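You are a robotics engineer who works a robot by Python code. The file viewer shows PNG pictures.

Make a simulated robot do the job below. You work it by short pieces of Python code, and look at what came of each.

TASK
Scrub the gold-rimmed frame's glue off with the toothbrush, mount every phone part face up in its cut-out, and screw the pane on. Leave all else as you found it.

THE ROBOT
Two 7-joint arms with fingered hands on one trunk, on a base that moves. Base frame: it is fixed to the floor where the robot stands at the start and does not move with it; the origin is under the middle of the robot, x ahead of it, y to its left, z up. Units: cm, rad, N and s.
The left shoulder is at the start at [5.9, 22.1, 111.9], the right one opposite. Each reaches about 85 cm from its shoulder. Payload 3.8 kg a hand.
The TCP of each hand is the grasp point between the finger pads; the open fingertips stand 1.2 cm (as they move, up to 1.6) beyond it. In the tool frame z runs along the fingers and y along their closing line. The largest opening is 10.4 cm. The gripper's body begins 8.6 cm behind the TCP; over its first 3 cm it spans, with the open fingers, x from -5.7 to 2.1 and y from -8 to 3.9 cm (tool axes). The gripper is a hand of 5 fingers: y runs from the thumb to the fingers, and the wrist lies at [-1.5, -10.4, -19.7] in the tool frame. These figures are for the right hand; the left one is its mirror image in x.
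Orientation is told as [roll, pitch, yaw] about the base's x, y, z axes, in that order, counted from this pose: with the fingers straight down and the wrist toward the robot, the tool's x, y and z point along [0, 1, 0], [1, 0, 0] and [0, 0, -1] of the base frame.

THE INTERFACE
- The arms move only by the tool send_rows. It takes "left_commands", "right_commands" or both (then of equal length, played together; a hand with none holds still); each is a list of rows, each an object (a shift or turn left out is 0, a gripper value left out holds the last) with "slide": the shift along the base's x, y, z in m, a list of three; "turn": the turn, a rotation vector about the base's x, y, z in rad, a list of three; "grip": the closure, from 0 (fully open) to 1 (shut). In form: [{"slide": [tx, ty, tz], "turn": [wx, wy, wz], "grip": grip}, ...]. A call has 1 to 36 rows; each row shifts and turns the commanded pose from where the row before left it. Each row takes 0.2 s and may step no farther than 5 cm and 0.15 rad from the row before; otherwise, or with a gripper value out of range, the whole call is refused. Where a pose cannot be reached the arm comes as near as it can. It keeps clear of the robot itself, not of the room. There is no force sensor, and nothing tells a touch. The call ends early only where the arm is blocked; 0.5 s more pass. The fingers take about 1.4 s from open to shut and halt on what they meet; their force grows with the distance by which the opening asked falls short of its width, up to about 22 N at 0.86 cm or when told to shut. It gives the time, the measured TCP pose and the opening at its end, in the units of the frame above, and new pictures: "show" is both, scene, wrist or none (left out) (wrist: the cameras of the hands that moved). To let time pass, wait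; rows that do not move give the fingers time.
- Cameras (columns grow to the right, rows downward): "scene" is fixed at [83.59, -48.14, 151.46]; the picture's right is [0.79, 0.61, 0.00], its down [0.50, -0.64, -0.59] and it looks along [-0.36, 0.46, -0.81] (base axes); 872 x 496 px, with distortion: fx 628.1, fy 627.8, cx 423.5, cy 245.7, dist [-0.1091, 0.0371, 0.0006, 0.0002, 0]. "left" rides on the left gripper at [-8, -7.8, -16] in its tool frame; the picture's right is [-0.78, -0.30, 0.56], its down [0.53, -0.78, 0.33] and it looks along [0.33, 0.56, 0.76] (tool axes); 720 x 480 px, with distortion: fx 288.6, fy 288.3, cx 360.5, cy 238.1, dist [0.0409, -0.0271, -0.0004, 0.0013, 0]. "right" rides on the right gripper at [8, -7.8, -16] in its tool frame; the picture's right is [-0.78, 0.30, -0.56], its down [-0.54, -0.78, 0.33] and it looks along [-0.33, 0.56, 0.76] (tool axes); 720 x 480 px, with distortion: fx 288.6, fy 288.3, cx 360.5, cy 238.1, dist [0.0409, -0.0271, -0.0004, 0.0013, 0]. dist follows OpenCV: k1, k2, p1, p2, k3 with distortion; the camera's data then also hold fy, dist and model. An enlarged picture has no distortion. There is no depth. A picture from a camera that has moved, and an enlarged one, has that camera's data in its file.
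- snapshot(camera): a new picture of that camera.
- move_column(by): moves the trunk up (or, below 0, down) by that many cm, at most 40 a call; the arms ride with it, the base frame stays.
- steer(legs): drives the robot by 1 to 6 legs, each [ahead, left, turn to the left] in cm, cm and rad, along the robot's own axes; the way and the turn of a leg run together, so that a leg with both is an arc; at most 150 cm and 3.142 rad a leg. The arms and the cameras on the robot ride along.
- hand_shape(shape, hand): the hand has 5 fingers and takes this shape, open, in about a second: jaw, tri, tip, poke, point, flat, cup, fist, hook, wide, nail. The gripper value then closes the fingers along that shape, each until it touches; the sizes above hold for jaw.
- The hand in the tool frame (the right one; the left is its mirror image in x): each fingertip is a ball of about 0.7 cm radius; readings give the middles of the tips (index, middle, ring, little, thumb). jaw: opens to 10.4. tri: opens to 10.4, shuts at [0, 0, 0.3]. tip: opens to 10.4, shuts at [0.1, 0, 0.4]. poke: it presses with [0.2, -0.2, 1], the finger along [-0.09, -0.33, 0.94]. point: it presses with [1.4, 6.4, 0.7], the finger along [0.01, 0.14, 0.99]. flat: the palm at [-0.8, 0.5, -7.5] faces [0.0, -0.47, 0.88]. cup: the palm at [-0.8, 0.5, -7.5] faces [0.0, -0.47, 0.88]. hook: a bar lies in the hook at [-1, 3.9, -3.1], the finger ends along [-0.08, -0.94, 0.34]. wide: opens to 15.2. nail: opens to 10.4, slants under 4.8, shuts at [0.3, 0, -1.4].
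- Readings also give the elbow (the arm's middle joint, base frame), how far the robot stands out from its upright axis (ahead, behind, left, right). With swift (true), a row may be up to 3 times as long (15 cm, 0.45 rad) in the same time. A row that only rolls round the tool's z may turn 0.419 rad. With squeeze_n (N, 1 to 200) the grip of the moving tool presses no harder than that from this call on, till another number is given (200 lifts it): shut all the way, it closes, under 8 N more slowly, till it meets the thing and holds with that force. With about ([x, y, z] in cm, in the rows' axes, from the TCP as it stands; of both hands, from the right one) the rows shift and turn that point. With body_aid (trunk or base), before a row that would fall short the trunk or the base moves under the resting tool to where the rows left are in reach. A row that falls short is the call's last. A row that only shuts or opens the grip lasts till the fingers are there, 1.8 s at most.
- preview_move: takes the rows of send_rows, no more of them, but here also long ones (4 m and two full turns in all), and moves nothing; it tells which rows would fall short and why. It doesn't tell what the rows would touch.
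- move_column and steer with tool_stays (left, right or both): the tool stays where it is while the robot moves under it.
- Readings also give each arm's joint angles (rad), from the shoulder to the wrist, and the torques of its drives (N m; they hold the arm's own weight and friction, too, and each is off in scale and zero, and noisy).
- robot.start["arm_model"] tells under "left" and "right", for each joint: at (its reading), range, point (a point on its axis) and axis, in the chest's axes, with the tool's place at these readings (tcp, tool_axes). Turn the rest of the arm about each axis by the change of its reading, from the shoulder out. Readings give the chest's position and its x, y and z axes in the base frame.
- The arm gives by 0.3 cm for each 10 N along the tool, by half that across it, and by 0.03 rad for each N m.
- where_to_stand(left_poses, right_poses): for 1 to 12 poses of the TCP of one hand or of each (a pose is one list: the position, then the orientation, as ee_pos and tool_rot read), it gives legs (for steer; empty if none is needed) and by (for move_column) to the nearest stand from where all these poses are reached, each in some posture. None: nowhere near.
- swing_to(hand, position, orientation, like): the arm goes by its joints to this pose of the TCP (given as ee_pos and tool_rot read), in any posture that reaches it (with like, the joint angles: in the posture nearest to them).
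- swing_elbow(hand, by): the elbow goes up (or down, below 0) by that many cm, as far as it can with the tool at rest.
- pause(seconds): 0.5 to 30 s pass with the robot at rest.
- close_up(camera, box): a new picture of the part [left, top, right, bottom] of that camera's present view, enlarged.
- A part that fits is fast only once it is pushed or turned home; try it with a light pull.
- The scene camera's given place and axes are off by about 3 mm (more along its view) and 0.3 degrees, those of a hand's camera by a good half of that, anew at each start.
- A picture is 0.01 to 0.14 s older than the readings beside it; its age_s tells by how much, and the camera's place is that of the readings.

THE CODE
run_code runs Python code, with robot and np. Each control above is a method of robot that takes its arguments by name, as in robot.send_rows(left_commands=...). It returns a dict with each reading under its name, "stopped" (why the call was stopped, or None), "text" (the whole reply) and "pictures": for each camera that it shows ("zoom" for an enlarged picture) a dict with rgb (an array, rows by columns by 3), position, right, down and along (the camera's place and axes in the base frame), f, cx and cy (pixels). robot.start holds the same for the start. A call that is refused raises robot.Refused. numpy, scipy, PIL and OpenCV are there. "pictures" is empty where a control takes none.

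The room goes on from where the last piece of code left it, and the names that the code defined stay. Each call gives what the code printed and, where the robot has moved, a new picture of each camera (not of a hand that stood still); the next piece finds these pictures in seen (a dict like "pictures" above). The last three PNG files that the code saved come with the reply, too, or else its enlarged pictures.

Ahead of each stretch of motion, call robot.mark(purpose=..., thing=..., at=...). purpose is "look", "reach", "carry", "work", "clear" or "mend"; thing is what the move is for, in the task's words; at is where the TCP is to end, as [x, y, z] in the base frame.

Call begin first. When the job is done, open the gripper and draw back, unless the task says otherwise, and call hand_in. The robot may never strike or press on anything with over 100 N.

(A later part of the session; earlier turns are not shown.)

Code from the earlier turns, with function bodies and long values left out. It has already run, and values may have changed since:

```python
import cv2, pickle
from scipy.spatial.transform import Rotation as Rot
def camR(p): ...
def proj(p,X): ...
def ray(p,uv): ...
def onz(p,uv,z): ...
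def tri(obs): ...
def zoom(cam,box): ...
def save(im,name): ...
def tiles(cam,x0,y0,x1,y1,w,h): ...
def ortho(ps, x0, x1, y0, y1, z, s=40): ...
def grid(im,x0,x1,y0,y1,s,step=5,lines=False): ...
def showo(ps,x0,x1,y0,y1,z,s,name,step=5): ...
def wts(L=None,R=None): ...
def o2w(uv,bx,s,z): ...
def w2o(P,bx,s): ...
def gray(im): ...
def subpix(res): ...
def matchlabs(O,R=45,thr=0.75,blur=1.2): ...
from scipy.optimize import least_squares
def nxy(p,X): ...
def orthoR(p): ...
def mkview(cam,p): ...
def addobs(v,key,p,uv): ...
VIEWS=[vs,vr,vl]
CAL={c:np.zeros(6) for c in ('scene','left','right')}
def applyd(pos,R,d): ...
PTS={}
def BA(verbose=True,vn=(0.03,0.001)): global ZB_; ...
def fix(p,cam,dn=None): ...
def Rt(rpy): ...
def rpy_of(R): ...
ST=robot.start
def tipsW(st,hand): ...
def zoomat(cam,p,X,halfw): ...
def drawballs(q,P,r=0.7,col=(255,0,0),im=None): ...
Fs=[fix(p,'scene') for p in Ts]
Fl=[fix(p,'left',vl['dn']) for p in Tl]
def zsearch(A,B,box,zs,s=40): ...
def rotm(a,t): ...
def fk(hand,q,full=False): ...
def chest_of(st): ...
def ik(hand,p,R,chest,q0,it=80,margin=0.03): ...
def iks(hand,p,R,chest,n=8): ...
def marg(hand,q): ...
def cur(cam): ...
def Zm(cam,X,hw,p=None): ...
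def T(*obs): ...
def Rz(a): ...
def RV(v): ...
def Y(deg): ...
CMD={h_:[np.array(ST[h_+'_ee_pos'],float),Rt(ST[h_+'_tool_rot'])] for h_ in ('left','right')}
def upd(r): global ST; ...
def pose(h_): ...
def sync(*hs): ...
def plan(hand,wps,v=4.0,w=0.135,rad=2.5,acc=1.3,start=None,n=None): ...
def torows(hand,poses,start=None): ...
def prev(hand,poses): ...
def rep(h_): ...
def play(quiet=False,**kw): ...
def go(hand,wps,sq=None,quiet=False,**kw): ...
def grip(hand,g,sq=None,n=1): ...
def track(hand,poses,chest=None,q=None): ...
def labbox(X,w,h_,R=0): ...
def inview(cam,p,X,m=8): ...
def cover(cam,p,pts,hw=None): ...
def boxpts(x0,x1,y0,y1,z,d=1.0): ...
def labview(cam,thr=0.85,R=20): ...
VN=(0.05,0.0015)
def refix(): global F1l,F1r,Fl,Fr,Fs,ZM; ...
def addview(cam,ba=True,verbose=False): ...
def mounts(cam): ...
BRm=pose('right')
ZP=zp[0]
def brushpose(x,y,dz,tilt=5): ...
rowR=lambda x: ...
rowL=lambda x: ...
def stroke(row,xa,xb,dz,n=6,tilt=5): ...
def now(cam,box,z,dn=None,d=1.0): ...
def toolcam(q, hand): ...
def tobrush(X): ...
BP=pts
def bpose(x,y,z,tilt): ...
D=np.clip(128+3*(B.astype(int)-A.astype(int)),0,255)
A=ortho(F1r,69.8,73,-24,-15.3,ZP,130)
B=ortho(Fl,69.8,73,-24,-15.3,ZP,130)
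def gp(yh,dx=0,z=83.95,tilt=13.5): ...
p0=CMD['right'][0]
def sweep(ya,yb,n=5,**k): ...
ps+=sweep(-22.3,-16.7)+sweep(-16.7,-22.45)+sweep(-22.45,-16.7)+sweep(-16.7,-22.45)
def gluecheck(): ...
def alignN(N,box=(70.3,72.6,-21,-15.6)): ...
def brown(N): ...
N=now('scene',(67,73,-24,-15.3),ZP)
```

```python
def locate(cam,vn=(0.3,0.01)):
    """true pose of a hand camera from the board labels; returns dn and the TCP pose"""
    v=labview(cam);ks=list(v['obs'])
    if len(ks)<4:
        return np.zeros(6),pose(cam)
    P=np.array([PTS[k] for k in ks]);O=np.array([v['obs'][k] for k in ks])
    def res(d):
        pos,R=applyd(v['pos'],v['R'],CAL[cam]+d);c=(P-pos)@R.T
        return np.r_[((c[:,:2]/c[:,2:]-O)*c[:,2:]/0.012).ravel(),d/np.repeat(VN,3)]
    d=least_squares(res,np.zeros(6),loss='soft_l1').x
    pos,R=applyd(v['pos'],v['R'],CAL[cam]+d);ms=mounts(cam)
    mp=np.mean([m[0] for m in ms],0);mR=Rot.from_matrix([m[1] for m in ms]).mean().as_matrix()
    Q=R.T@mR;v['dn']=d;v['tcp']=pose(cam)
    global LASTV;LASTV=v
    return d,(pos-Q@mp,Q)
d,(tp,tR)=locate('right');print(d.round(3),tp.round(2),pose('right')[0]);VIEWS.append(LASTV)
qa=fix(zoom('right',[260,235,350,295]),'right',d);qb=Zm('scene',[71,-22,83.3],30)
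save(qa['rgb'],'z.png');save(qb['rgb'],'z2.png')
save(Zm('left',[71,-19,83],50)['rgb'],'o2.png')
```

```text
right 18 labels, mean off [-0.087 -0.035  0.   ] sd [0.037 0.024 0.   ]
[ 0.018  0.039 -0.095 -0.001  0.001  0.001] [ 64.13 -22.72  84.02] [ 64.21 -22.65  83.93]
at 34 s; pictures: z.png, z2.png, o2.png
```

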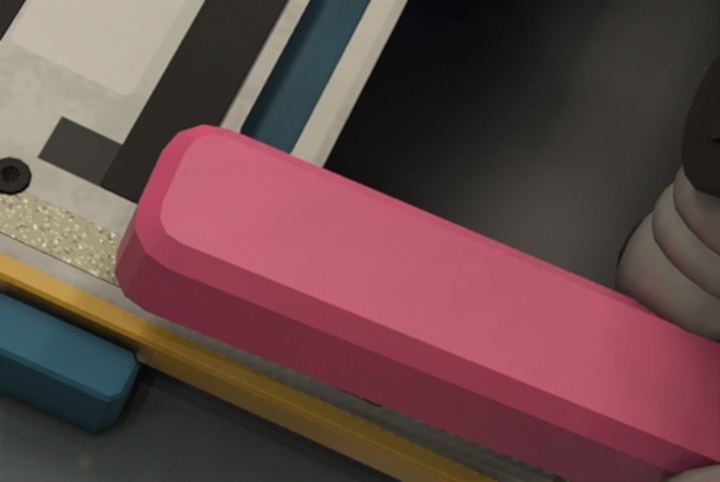

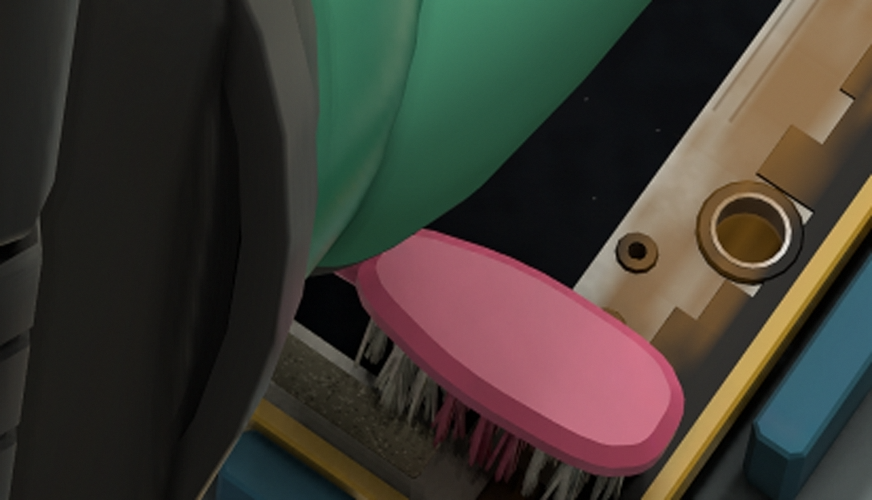

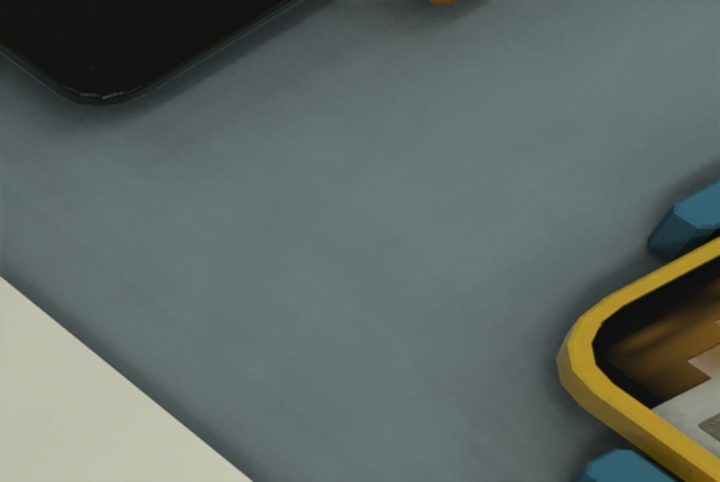

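```python
qc=Zm('scene',[59.3,-22.9,84.7],30);save(qc['rgb'],'z.png')
z=ZB_+0.65
A=grid(ortho(Fs,56,58.5,-28,-25.5,z,160),56,58.5,-28,-25.5,160,.5);B=grid(ortho(Fs,67.5,71,-28,-25.5,z-.3,160),67.5,71,-28,-25.5,160,.5)
save(np.vstack([B,A]),'z2.png')
```

```text
at 34 s; pictures: z.png, z2.png
```

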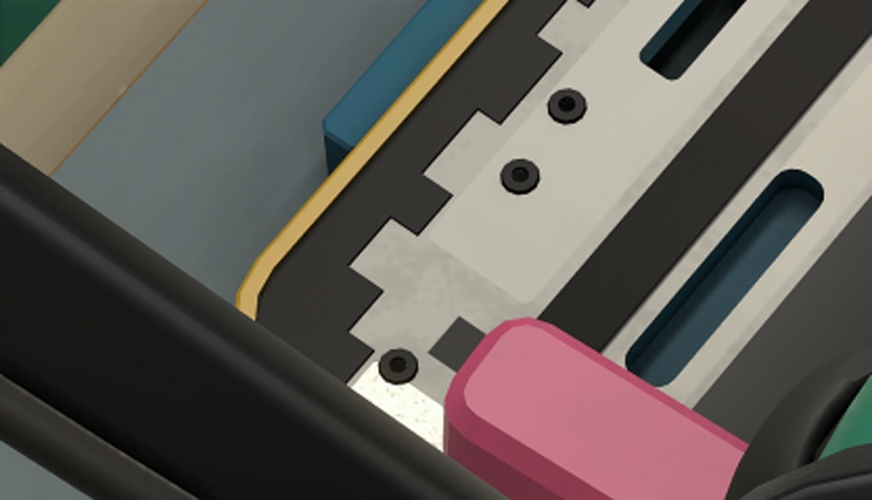

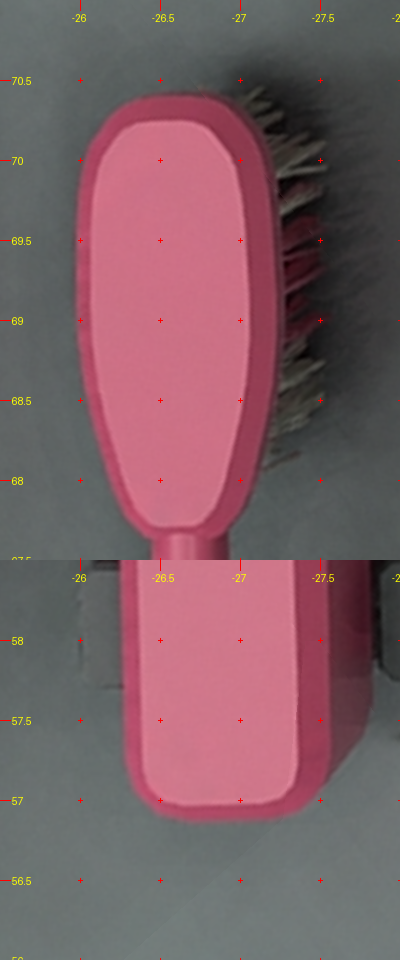

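```python
tail,e=tri([(qa,(177,176)),(qc,(484,358))]);print(tail,e)
for z in (83.3,83.5,83.7,83.9):
    f_=onz(qb,(655,424),z)[0];r_=onz(qb,(385,253),z+.18)[0];print(z,f_.round(2),r_.round(2),np.linalg.norm(f_-tail).round(2))
print(tp+tR@(BRm[1].T@(np.array([62.25,-26.75,83.14])-BRm[0])))
```

```text
[ 59.00255388 -23.17130579  84.57256819] [0.004430192764985705, 0.0044301927649826895]
83.3 [ 72.11 -21.85  83.3 ] [ 69.62 -22.07  83.48] 13.23
83.5 [ 72.14 -21.93  83.5 ] [ 69.66 -22.15  83.68] 13.24
83.7 [ 72.17 -22.01  83.7 ] [ 69.7  -22.22  83.88] 13.25
83.9 [ 72.21 -22.08  83.9 ] [ 69.74 -22.3   84.08] 13.26
[ 64.21153    -22.772391    84.37249476]
at 34 s; pictures: none, as the robot has not moved
```

```python
def hp(x,y,z,tilt): return (np.array([x,y,z]),Rz(np.radians(1.3))@RV([0,np.radians(tilt),0])@Y(90),1.)
robot.mark(purpose='work',thing="frame's glue",at=[62.4,-22.4,83.9])
ps=[];n=33
for i in range(1,n+1):
    ph=2*np.pi*i/6
    ps.append(hp(63.25+0.85*np.cos(ph)+(0.12 if i<2 else 0),-22.73+0.35*min(1,i/3),84.08-0.2*min(1,i/3),13.5+4*i/n))
play(right=ps);gluecheck()
N=now('scene',(67,73,-24,-15.3),ZP);brown(N)
```

```text
right t 41.0 pos [ 62.42 -22.48  83.76] err [ 0.02 -0.1  -0.12] [-0.001 -0.005  0.001] open 0.75 q [ 0.95  0.79 -0.66  1.45  1.71 -1.73 -1.01] elb [38.46, -41.37, 97.96]
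[14.87, 2.19, 8.99, 3.74, 0.92, 0.17, 0.09] [[0.71, 1.07, 0.27], [-0.84, 0.93, 0.33], [-2.5, -0.42, -6.65], [-3.66, -0.54, -6.99], [0.02, -1.23, 0.26]]
shift [ 0.08 -0.09]
(71.3, -17.3) [149. 123.  91.] [141. 116.  87.] 0.39 0.39
(71.3, -18.2) [143. 111.  75.] [136. 105.  72.] 0.48 0.47
(71.15, -19.0) [148. 122.  91.] [140. 114.  86.] 0.38 0.38
(71.45, -20.4) [152. 130. 101.] [143. 121.  94.] 0.34 0.34
(71.42, -21.7) [143. 113.  78.] [127. 100.  70.] 0.45 0.45
(71.2, -16.4) [81. 63. 43.] [78. 61. 42.] 0.47 0.46
(71.7, -18.8) [105.  77.  45.] [98. 73. 44.] 0.57 0.56
(71.85, -20.3) [109.  80.  45.] [102.  75.  44.] 0.59 0.57
(71.85, -17.9) [99. 74. 46.] [93. 70. 45.] 0.54 0.52
(70.68, -17.1) [41. 31. 22.] [36. 28. 20.] 0.46 0.44
(71.4, -22.6) [77. 61. 43.] [65. 52. 37.] 0.44 0.44
(70.8, -20.8) [40. 40. 39.] [34. 34. 34.] 0.01 0.01
at 41 s; pictures: scene, right, o2.png, z.png
```

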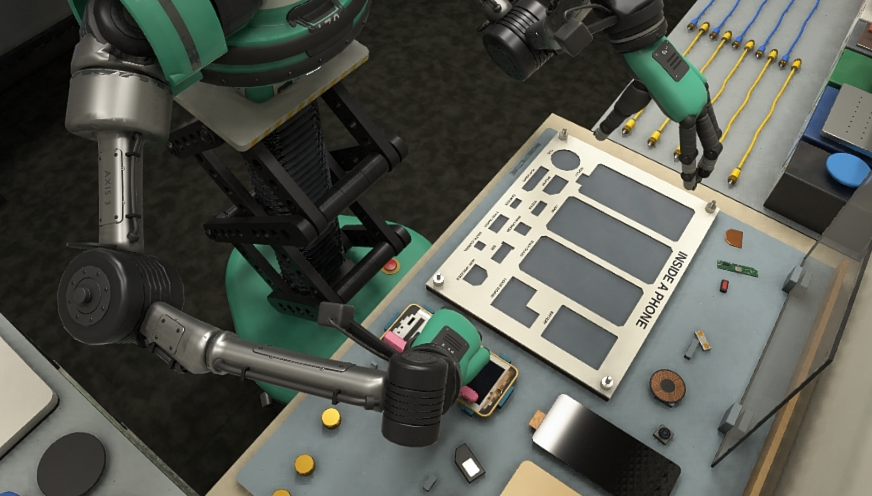

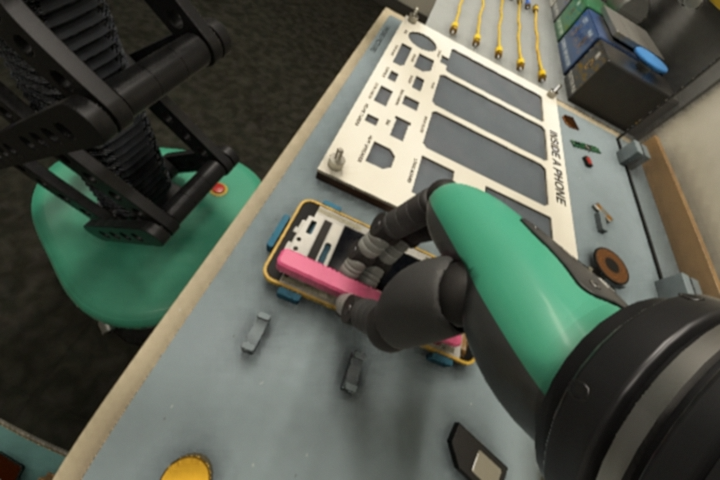

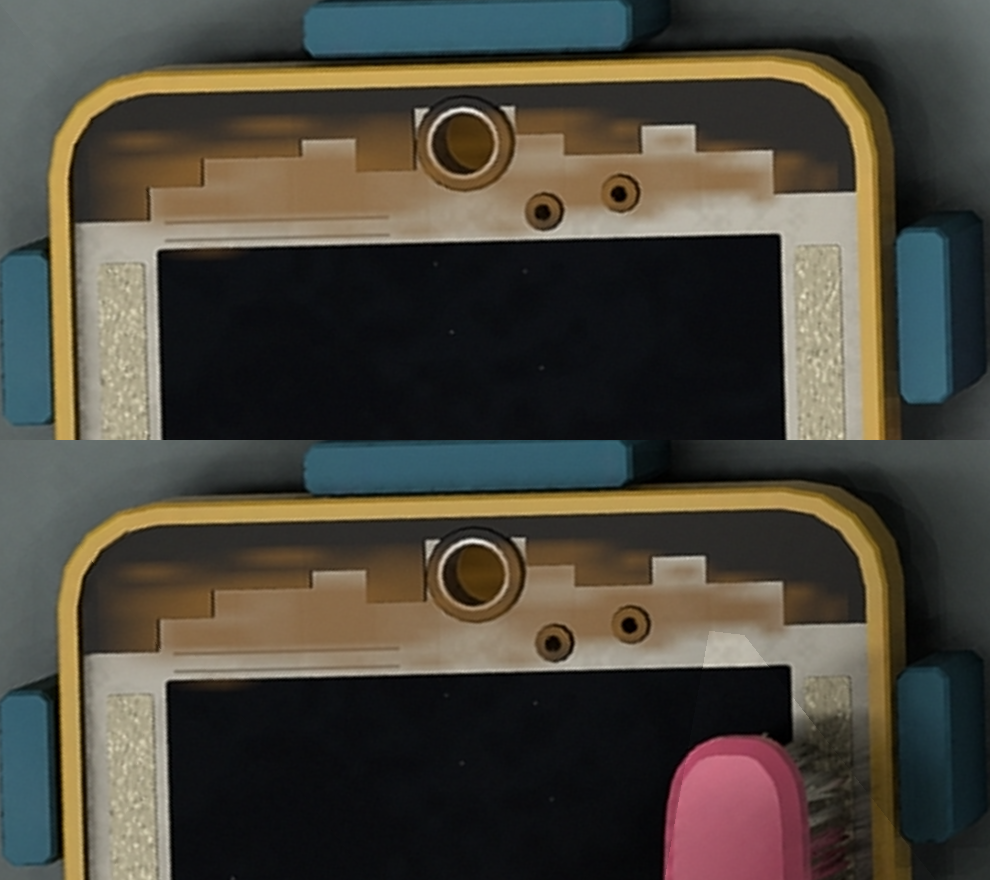

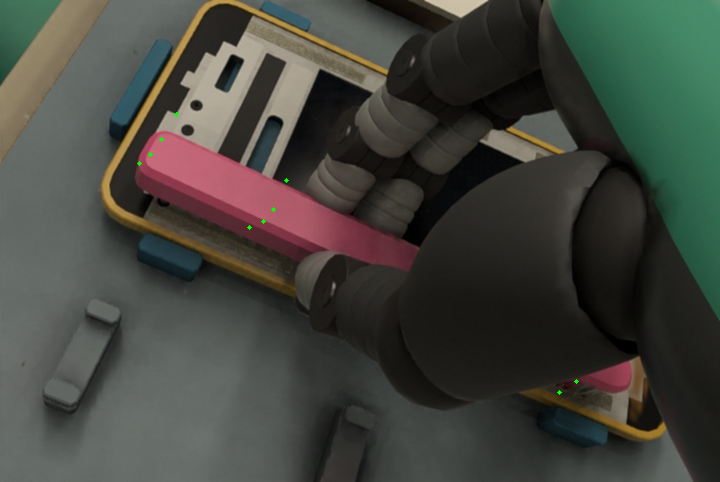

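```python
d,(tp,tR)=locate('right');print(d.round(3),tp.round(2),pose('right')[0]);VIEWS.append(LASTV)
qa=fix(zoom('right',[405,315,480,365]),'right',d);qb=Zm('scene',[69.5,-22.4,83.3],30);qc=Zm('scene',[57.5,-22.6,84.5],30)
save(qa['rgb'],'z.png');save(qb['rgb'],'z2.png')
qd=fix(zoom('right',[260,235,350,295]),'right',d)
save(np.hstack([qc['rgb'][:482],qd['rgb']]),'o2.png')
```

```text
right 18 labels, mean off [0.058 0.113 0.   ] sd [0.029 0.02  0.   ]
[-0.063  0.076 -0.181 -0.001 -0.001 -0.001] [ 62.36 -22.42  83.76] [ 62.42 -22.48  83.76]
at 41 s; pictures: z.png, z2.png, o2.png
```

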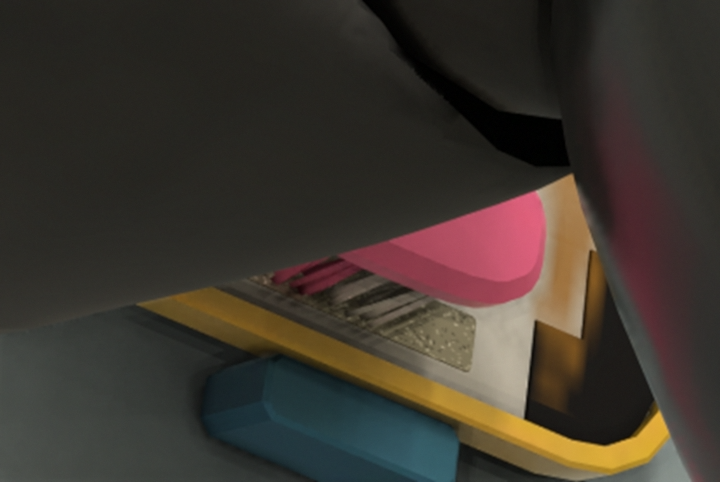

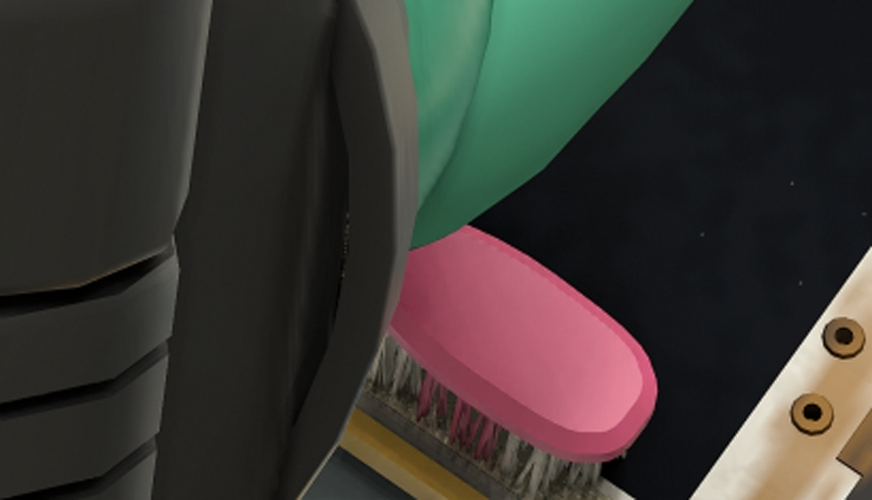

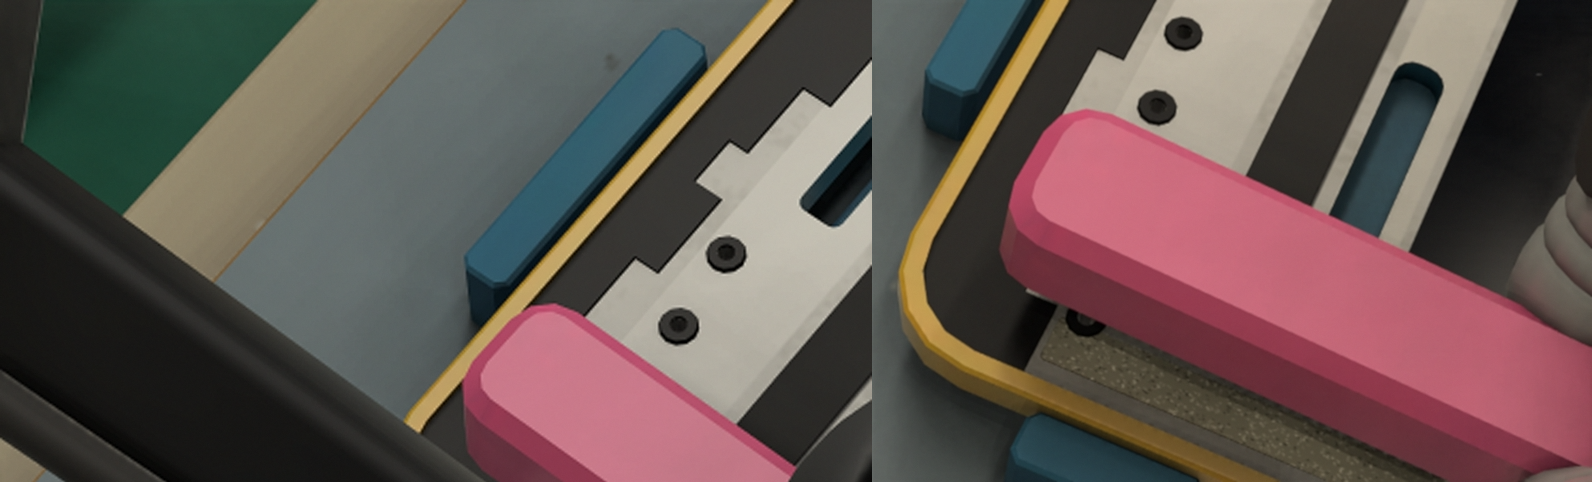

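```python
print('head front',tri([(qa,(533,240)),(qb,(632,403))]))
print('head corner',tri([(qa,(515,280)),(qb,(600,433))]))
print('tail',tri([(qd,(1052-872,160)),(qc,(502,340))]))
# bristle tips if they are on the plate
print(onz(qa,[(380,335),(335,300),(295,290),(275,278)],ZP).round(2))
print(onz(qb,[(530,485),(490,460),(455,445),(420,415),(390,392)],ZP).round(2))
A=ortho(F1r,55.5,73,-24,-15.3,ZP,70);B=ortho(Fs,55.5,73,-24,-15.3,ZP,70)
g=lambda A:(255*(A/255.)**0.5)
save(np.hstack([g(A),g(B)]),'o2.png')
```

```text
head front (array([ 70.39009718, -22.40943916,  83.64188139]), [0.039746141852947586, 0.03974614185295263])
head corner (array([ 70.32261381, -22.73567091,  83.59094621]), [0.02591884574779501, 0.02591884574778959])
tail (array([ 57.19540547, -22.66672701,  84.47915828]), [0.010430133809325372, 0.010430133809322301])
[[ 70.09 -23.05  82.28]
 [ 69.69 -22.95  82.28]
 [ 69.37 -23.    82.28]
 [ 69.2  -22.98  82.28]]
[[ 69.89 -22.93  82.28]
 [ 69.51 -22.95  82.28]
 [ 69.21 -23.02  82.28]
 [ 68.84 -22.99  82.28]
 [ 68.53 -22.98  82.28]]
at 41 s; pictures: o2.png
```

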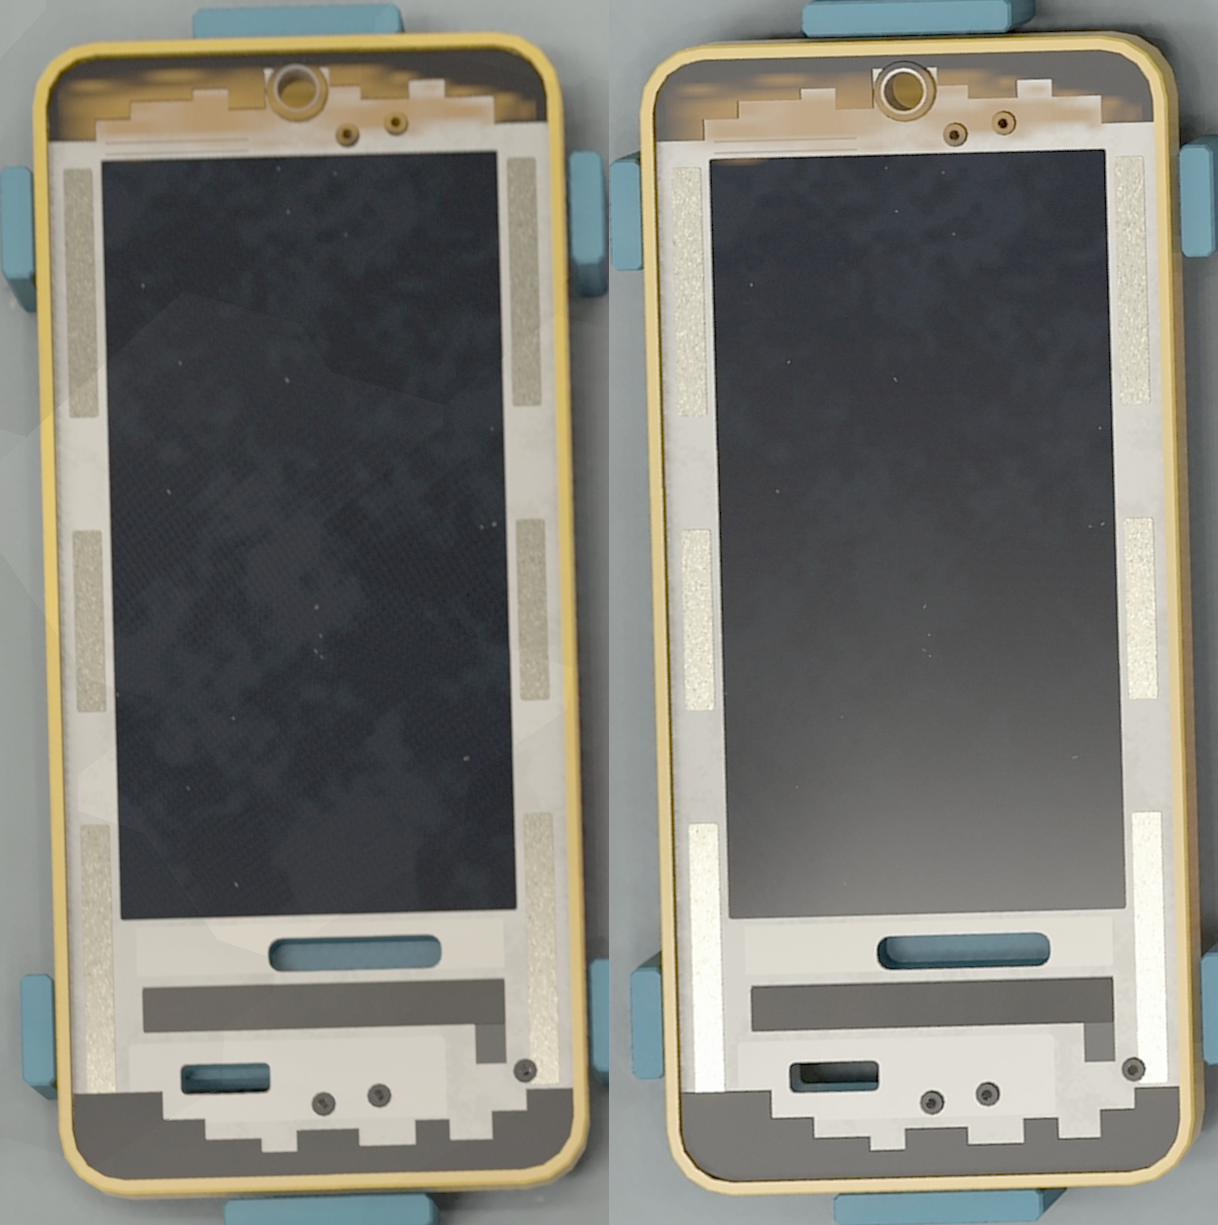

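```python
r=robot.snapshot(camera='left');print(r.keys());print(r['text'])
def jac(hand,X,st=None):
    st=st or ST;c,C=chest_of(st);p,R,P,A=fk(hand,st[hand+'_joint angles'],True);P=c+P@C.T;A=A@C.T
    return np.cross(A,np.array(X)-P)/100
print(jac('right',[70,-22.4,82.3]).round(3))
```

```text
dict_keys(['stopped', 'text', 'taken', 'pictures'])
taken
[[ 0.297 -0.001  0.485]
 [-0.002 -0.551  0.001]
 [ 0.209 -0.099  0.343]
 [-0.072  0.269  0.185]
 [-0.086  0.184  0.094]
 [ 0.199  0.073  0.039]
 [-0.04  -0.051 -0.027]]
at 41 s; pictures: none, as the robot has not moved
```

```python
robot.mark(purpose='work',thing="frame's glue",at=[62.4,-22.4,83.9])
ys=[-22.38,-22.38]
for ya,yb in ((-22.38,-16.9),(-16.9,-22.5),(-22.5,-16.9),(-16.9,-22.5),(-22.5,-16.9),(-16.9,-22.4)):
    ys+=list(ya+(yb-ya)*(1-np.cos(np.pi*np.arange(1,6)/5))/2)
ys+=[-22.4,-22.4]
ps=[]
for i,y in enumerate(ys):
    x=63.8-(y+17)*0.023
    if i in (0,len(ys)-2): x-=0.7
    if i==len(ys)-1: x=62.4
    ps.append(hp(x,y,83.95,18.3+5*i/len(ys)))
play(right=ps);gluecheck()
N=now('scene',(67,73,-24,-15.3),ZP);brown(N)
```

```text
right t 48.2 pos [ 62.44 -22.44  83.67] err [ 0.04 -0.04 -0.28] [ 0.004 -0.001  0.001] open 0.75 q [ 1.    0.73 -0.7   1.33  1.74 -1.81 -1.  ] elb [39.8, -40.23, 98.06]
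[16.11, 1.7, 8.44, 3.08, 0.82, -0.16, -0.04] [[0.77, 1.01, 0.3], [-0.84, 0.93, 0.33], [-2.5, -0.42, -6.65], [-3.66, -0.54, -6.99], [0.06, -1.18, 0.33]]
shift [ 0.08 -0.09]
(71.3, -17.3) [149. 123.  91.] [147. 128. 103.] 0.39 0.3
(71.3, -18.2) [143. 111.  75.] [147. 128. 103.] 0.48 0.3
(71.15, -19.0) [148. 122.  91.] [146. 128. 104.] 0.38 0.29
(71.45, -20.4) [152. 130. 101.] [152. 137. 114.] 0.34 0.25
(71.42, -21.7) [143. 113.  78.] [130. 108.  84.] 0.45 0.35
(71.2, -16.4) [81. 63. 43.] [72. 58. 42.] 0.47 0.42
(71.7, -18.8) [105.  77.  45.] [87. 66. 43.] 0.57 0.51
(71.85, -20.3) [109.  80.  45.] [90. 68. 43.] 0.59 0.52
(71.85, -17.9) [99. 74. 46.] [82. 64. 44.] 0.54 0.47
(70.68, -17.1) [41. 31. 22.] [32. 25. 19.] 0.46 0.39
(71.4, -22.6) [77. 61. 43.] [60. 48. 36.] 0.44 0.4
(70.8, -20.8) [40. 40. 39.] [36. 36. 35.] 0.01 0.02
at 48 s; pictures: scene, right, o2.png, z.png
```

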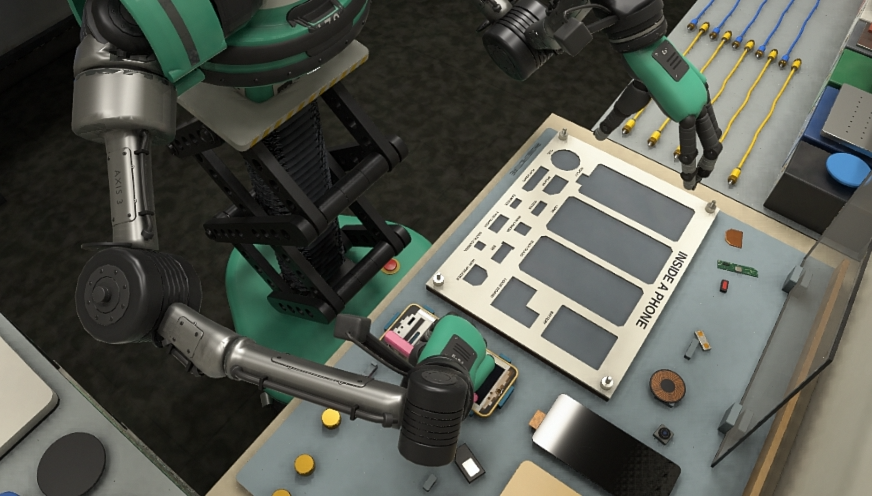

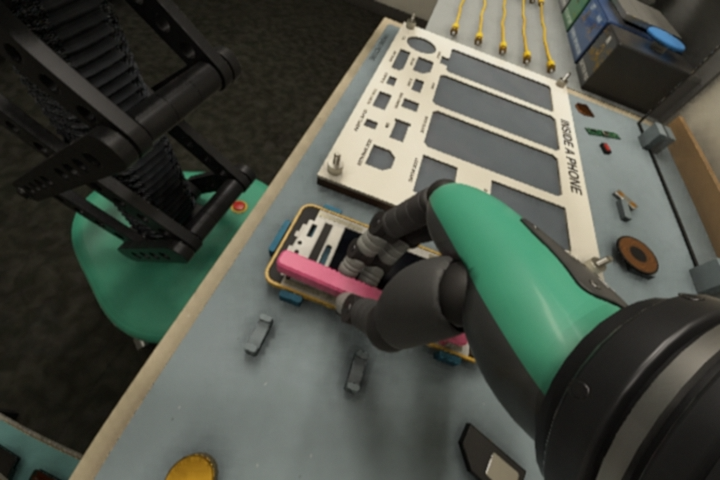

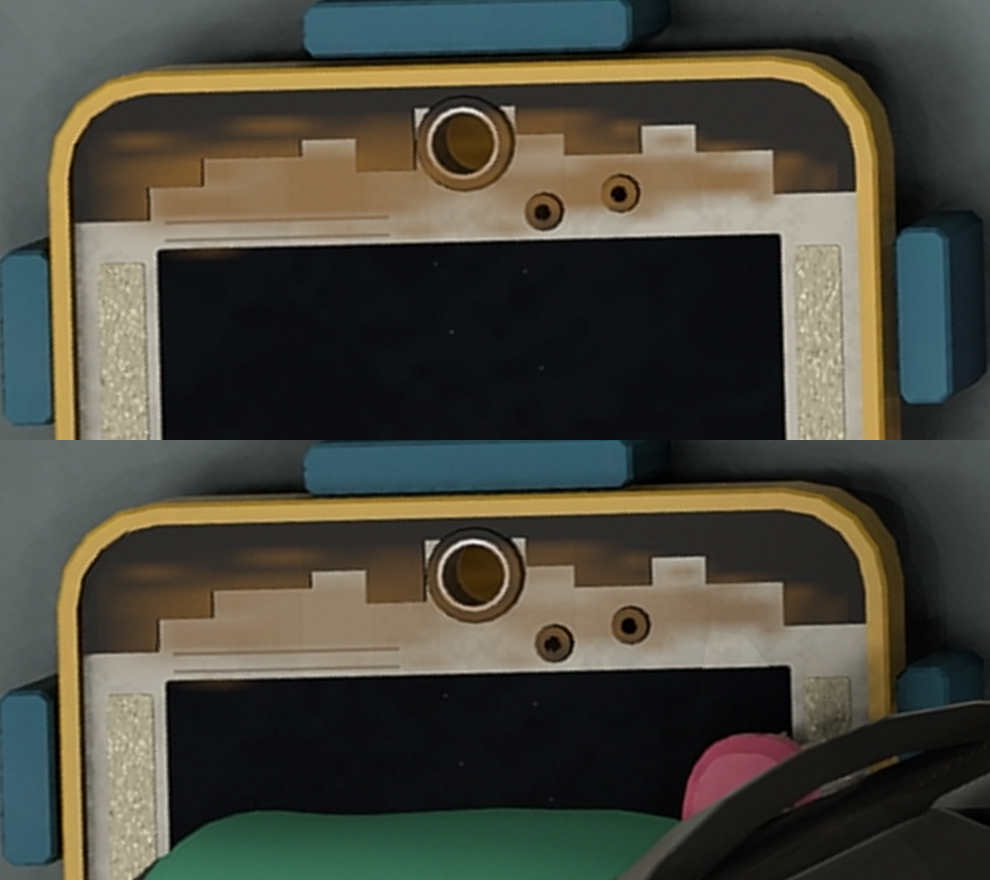

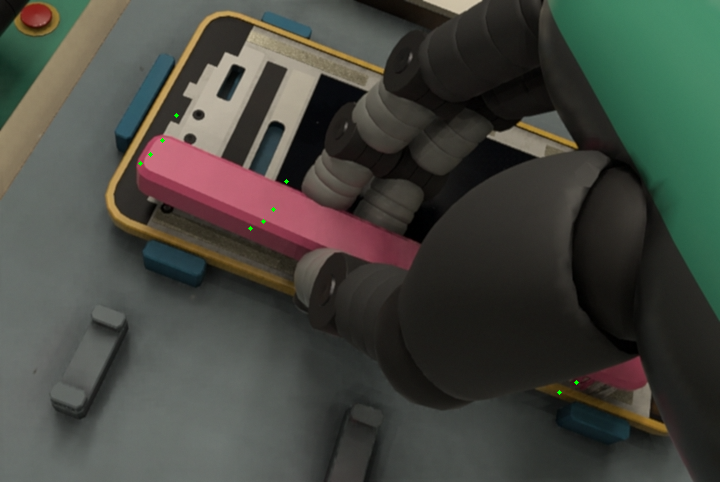

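```python
def sweeps(nsw,t0,t1,yl=-16.3,yr=-22.75,n=5,z=83.95,x0=63.8):
    ys=[CMD['right'][0][1]]*2;y=ys[0]
    for k in range(nsw):
        yb=yl if k%2==0 else yr
        ys+=list(y+(yb-y)*(1-np.cos(np.pi*np.arange(1,n+1)/n))/2);y=yb
    ys+=[-22.4,-22.4];ps=[]
    for i,y in enumerate(ys):
        x=x0-(y+17)*0.023
        if i in (0,len(ys)-2): x-=0.7
        if i==len(ys)-1: x=62.4
        ps.append(hp(x,y,z,t0+(t1-t0)*i/len(ys)))
    return ps
robot.mark(purpose='work',thing="frame's glue",at=[62.4,-22.4,83.9])
ps=sweeps(12,23.6,28);print(prev('right',ps))
play(right=ps);gluecheck()
N=now('scene',(67,73,-24,-15.3),ZP);brown(N)
```

```text
every row is in reach
right t 61.8 pos [ 62.46 -22.28  83.95] err [0.06 0.12 0.  ] [0.004 0.008 0.003] open 0.65 q [ 1.06  0.7  -0.77  1.23  1.78 -1.85 -0.98] elb [41.06, -39.64, 98.94]
[16.72, 1.67, 8.72, 3.07, 0.89, -0.11, -0.04] [[0.77, 1.03, 0.44], [-0.86, 1.0, 0.37], [-2.5, -0.42, -6.65], [-3.66, -0.54, -6.99], [-0.08, -1.17, 0.3]]
shift [-0.08 -0.05]
(71.3, -17.3) [149. 123.  91.] [151. 134. 111.] 0.39 0.26
(71.3, -18.2) [143. 111.  75.] [155. 141. 121.] 0.48 0.22
(71.15, -19.0) [148. 122.  91.] [151. 137. 117.] 0.38 0.23
(71.45, -20.4) [152. 130. 101.] [156. 145. 126.] 0.34 0.2
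(71.42, -21.7) [143. 113.  78.] [123. 106.  85.] 0.45 0.31
(71.2, -16.4) [81. 63. 43.] [70. 56. 42.] 0.47 0.4
(71.7, -18.8) [105.  77.  45.] [79. 61. 43.] 0.57 0.46
(71.85, -20.3) [109.  80.  45.] [80. 62. 42.] 0.59 0.48
(71.85, -17.9) [99. 74. 46.] [75. 60. 44.] 0.54 0.42
(70.68, -17.1) [41. 31. 22.] [29. 23. 19.] 0.46 0.35
(71.4, -22.6) [77. 61. 43.] [28. 27. 24.] 0.44 0.15
(70.8, -20.8) [40. 40. 39.] [39. 39. 37.] 0.01 0.04
at 62 s; pictures: scene, right, o2.png, z.png
```

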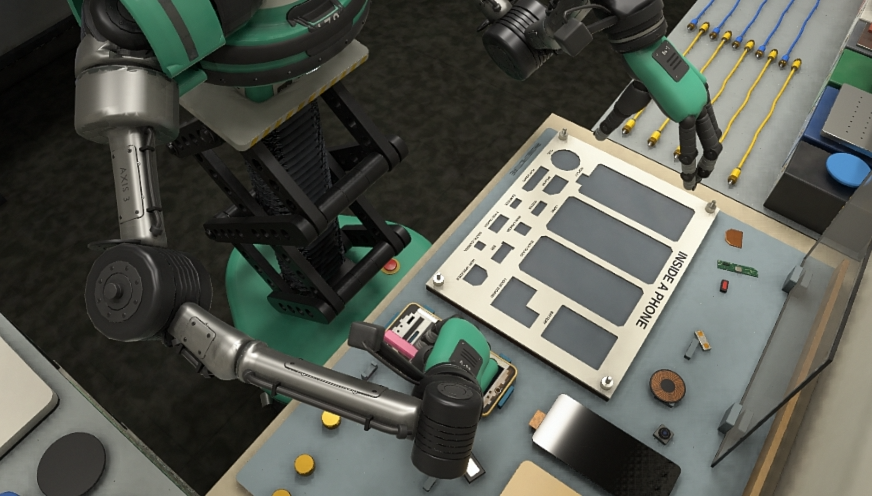

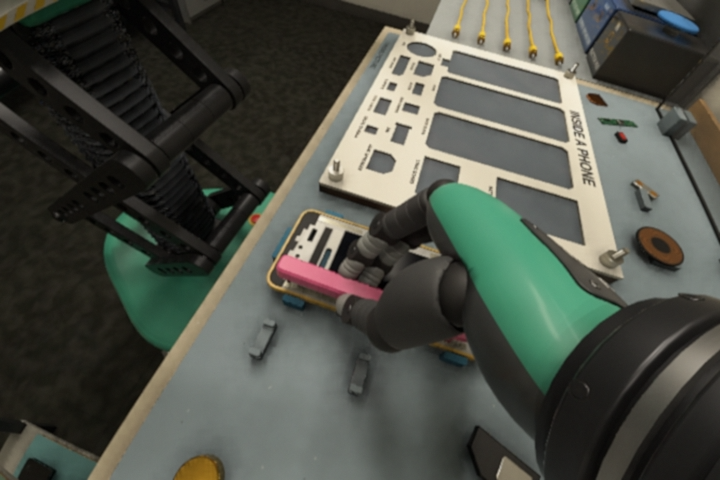

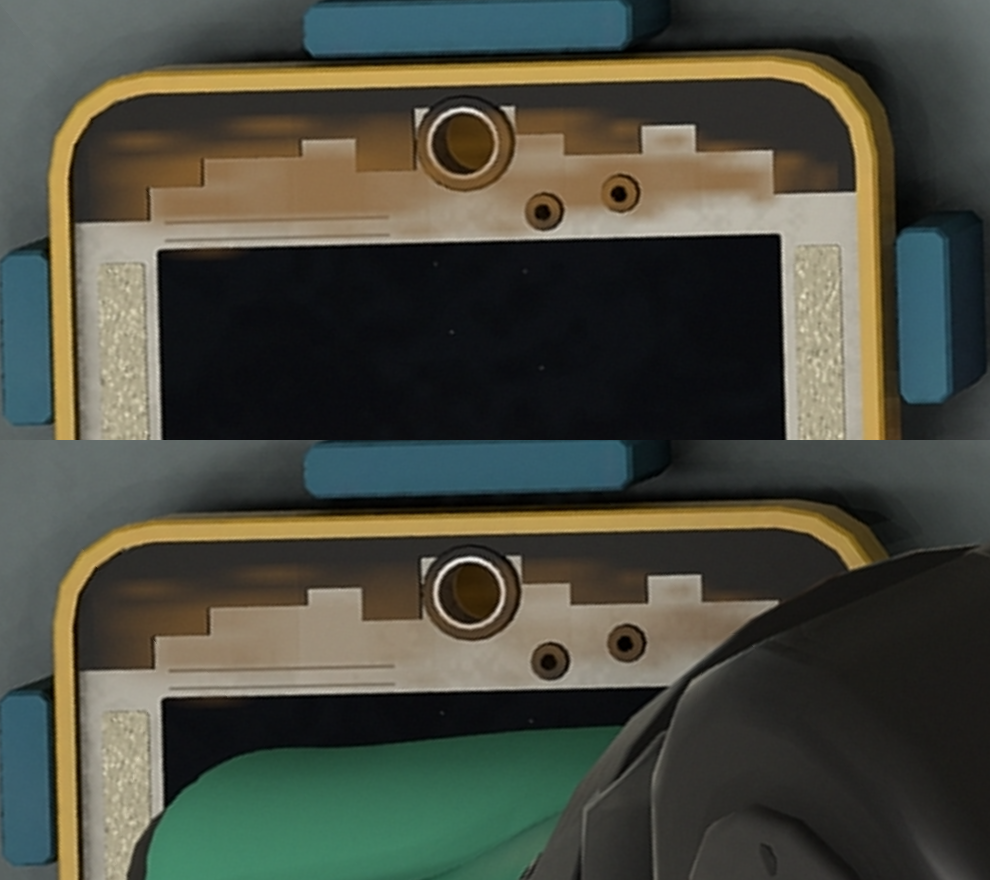

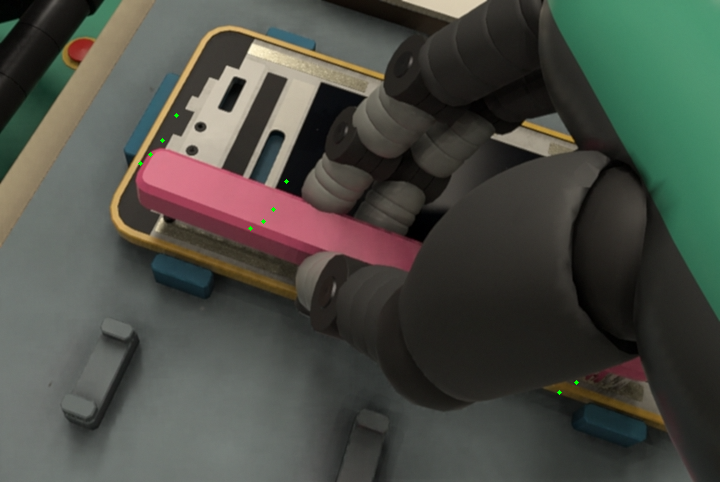

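```python
d,(tp,tR)=locate('right');print(d.round(3),tp.round(2),pose('right')[0]);VIEWS.append(LASTV)
qc=Zm('scene',[58.3,-22.6,84.5],30)
qd=fix(zoom('right',[265,230,385,310]),'right',d)
save(np.hstack([qc['rgb'][:482],qd['rgb']]),'o2.png')
```

```text
right 18 labels, mean off [ 0.088 -0.15   0.   ] sd [0.066 0.065 0.   ]
[-0.112  0.001 -0.125  0.001  0.001 -0.001] [ 62.39 -22.43  83.99] [ 62.46 -22.28  83.95]
at 62 s; pictures: o2.png
```

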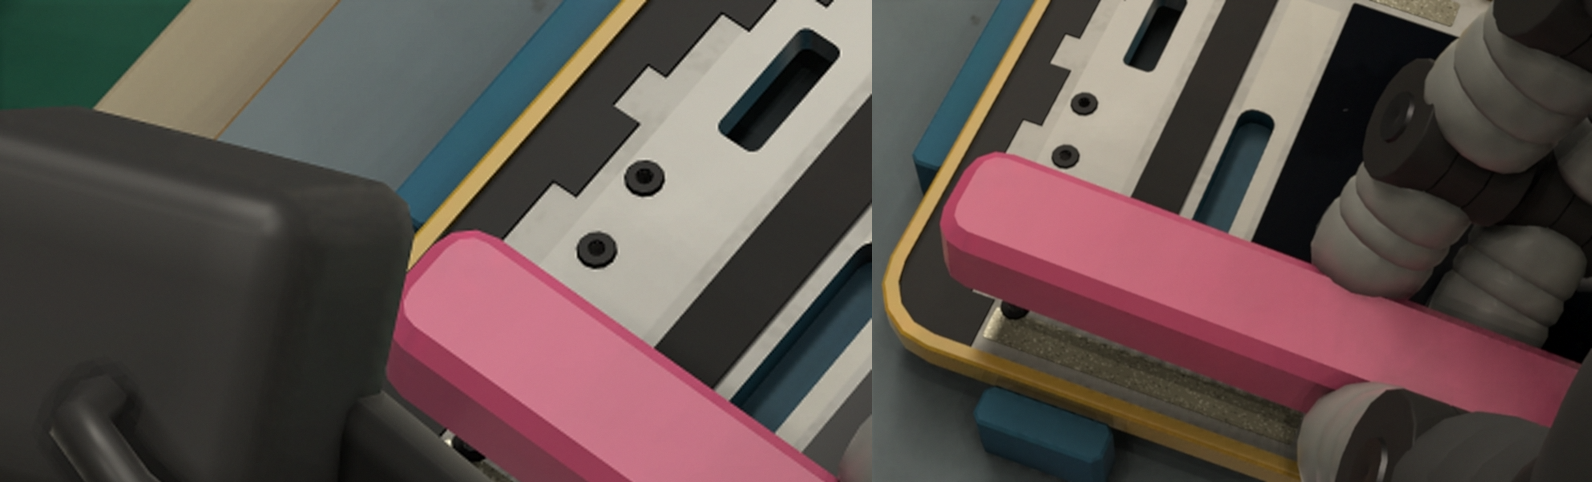

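```python
tail,e=tri([(qd,(968-872,190)),(qc,(424,272))]);print(tail,e)
pitch=np.arcsin((tail[2]-83.62-0.3)/13.28)
# right long edge of the top face, in both pictures
def online(q,uv):
    z=tail[2]
    for _ in range(4):
        X=onz(q,uv,z)[0];z=tail[2]-(X[0]-tail[0])*np.tan(pitch)
    return X
E=np.array([online(qd,(u-872,v)) for u,v in ((975,230),(1130,290),(1320,361))]+[online(qc,uv) for uv in ((415,326),(600,466))]);print(E.round(2))
yaw=np.arctan2(*(E[2]-E[0])[[1,0]]);print(np.degrees([pitch,yaw,np.arctan2(*(E[4]-E[3])[[1,0]])]))
Rb=Rz(yaw)@RV([0,pitch,0]);Rb0=Rz(np.radians(1.33));tail0=np.array([56.97,-26.87,83.14])
dR=Rb0@Rb.T
Rrest=dR@tR;prest=tail0+dR@(tp-tail);print(prest,np.degrees(rpy_of(Rrest)))
robot.mark(purpose='mend',thing='toothbrush',at=prest.tolist())
p0=CMD['right'][0]
go('right',[(p0+[0,0,1.2],None,1,1.5),(prest+[0,0,2.0],Rrest,1,2),(prest+[0,0,0.9],Rrest,1,1)],rad=1)
d,(tp2,tR2)=locate('right');print(tp2.round(2))
qd=fix(zoom('right',[255,225,385,312]),'right',d);qc=Zm('scene',[58.3,-26.8,84],40)
save(np.hstack([qc['rgb'][:482],qd['rgb']]),'o2.png')
```

```text
[ 57.42044975 -22.92222167  85.26171333] [0.016048610971620473, 0.016048610971614124]
[[ 57.71 -23.31  85.23]
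 [ 59.41 -23.26  85.06]
 [ 61.5  -23.18  84.85]
 [ 57.66 -23.33  85.24]
 [ 59.6  -23.31  85.04]]
[5.79863703 2.01585198 0.71274578]
[ 62.05110854 -26.43920546  82.3791486 ] [22.45378631 -0.39886748 90.67224016]
right t 63.2 pos [ 62.04 -26.47  83.19] err [-0.01 -0.03 -0.09] [ 0.004  0.    -0.001] open 0.64 q [ 1.    0.83 -0.74  1.3   1.8  -1.79 -1.09] elb [38.49, -42.3, 99.42]
right 12 labels, mean off [0.162 0.379 0.   ] sd [0.045 0.057 0.   ]
[ 62.   -26.47  83.13]
at 63 s; pictures: scene, right, o2.png
```

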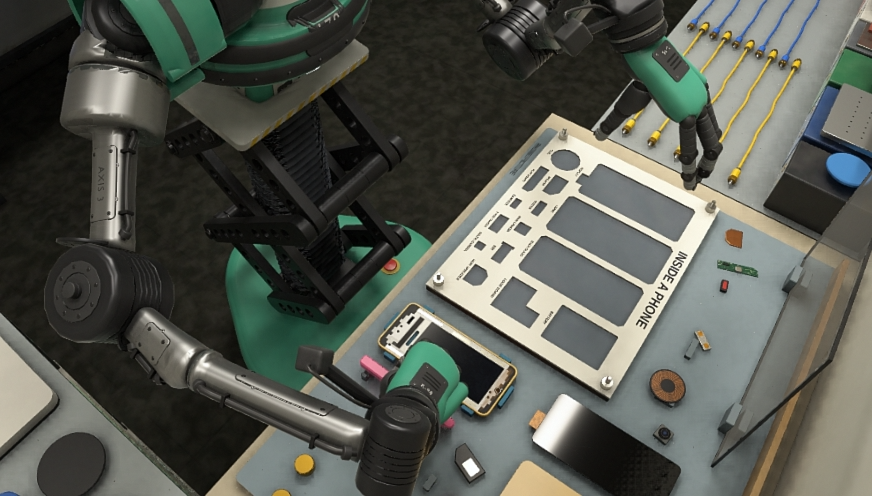

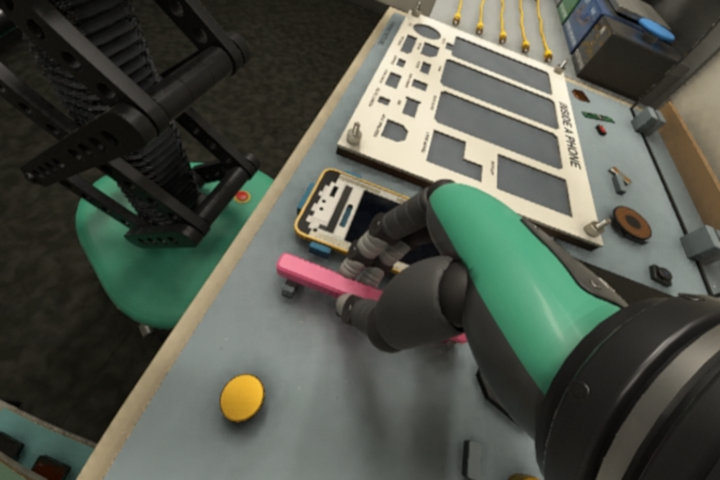

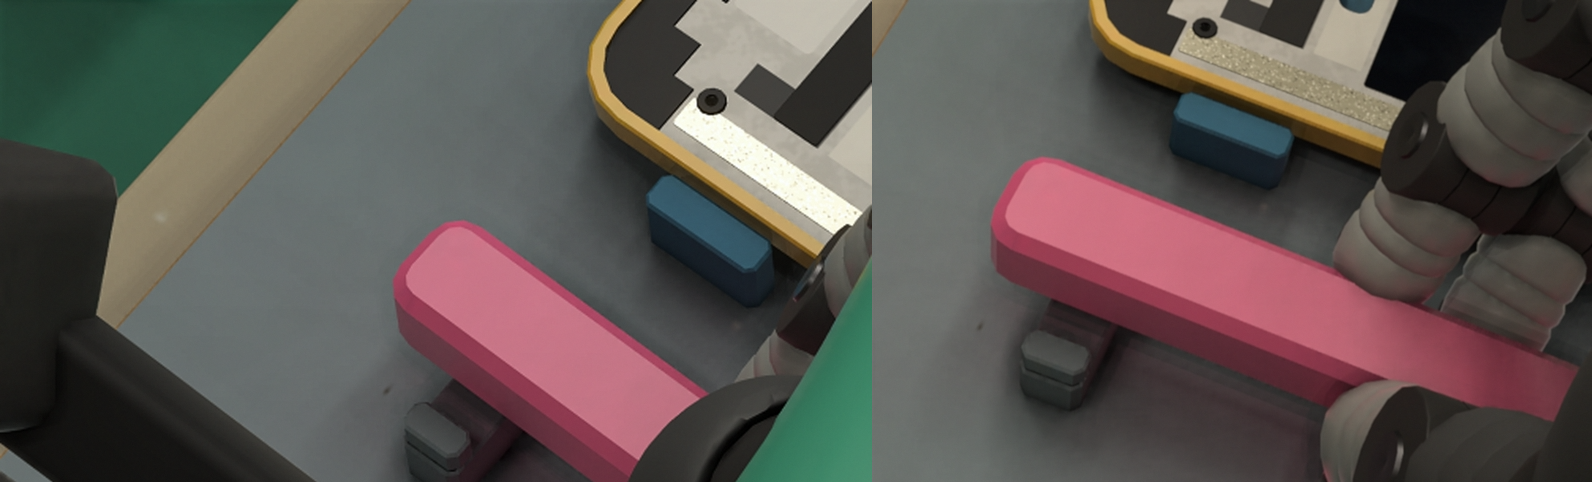

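```python
print('tail',tri([(qd,(1019-872,191)),(qc,(421,256))]))
qa=fix(zoom('right',[415,315,490,365]),'right',d);qb=Zm('scene',[69.5,-26.6,83.6],30)
save(np.hstack([qb['rgb'][:482],qa['rgb']]),'o2.png')
```

```text
tail (array([ 56.89557307, -26.79991379,  83.8818501 ]), [0.016894504597770716, 0.016894504597773165])
at 63 s; pictures: o2.png
```

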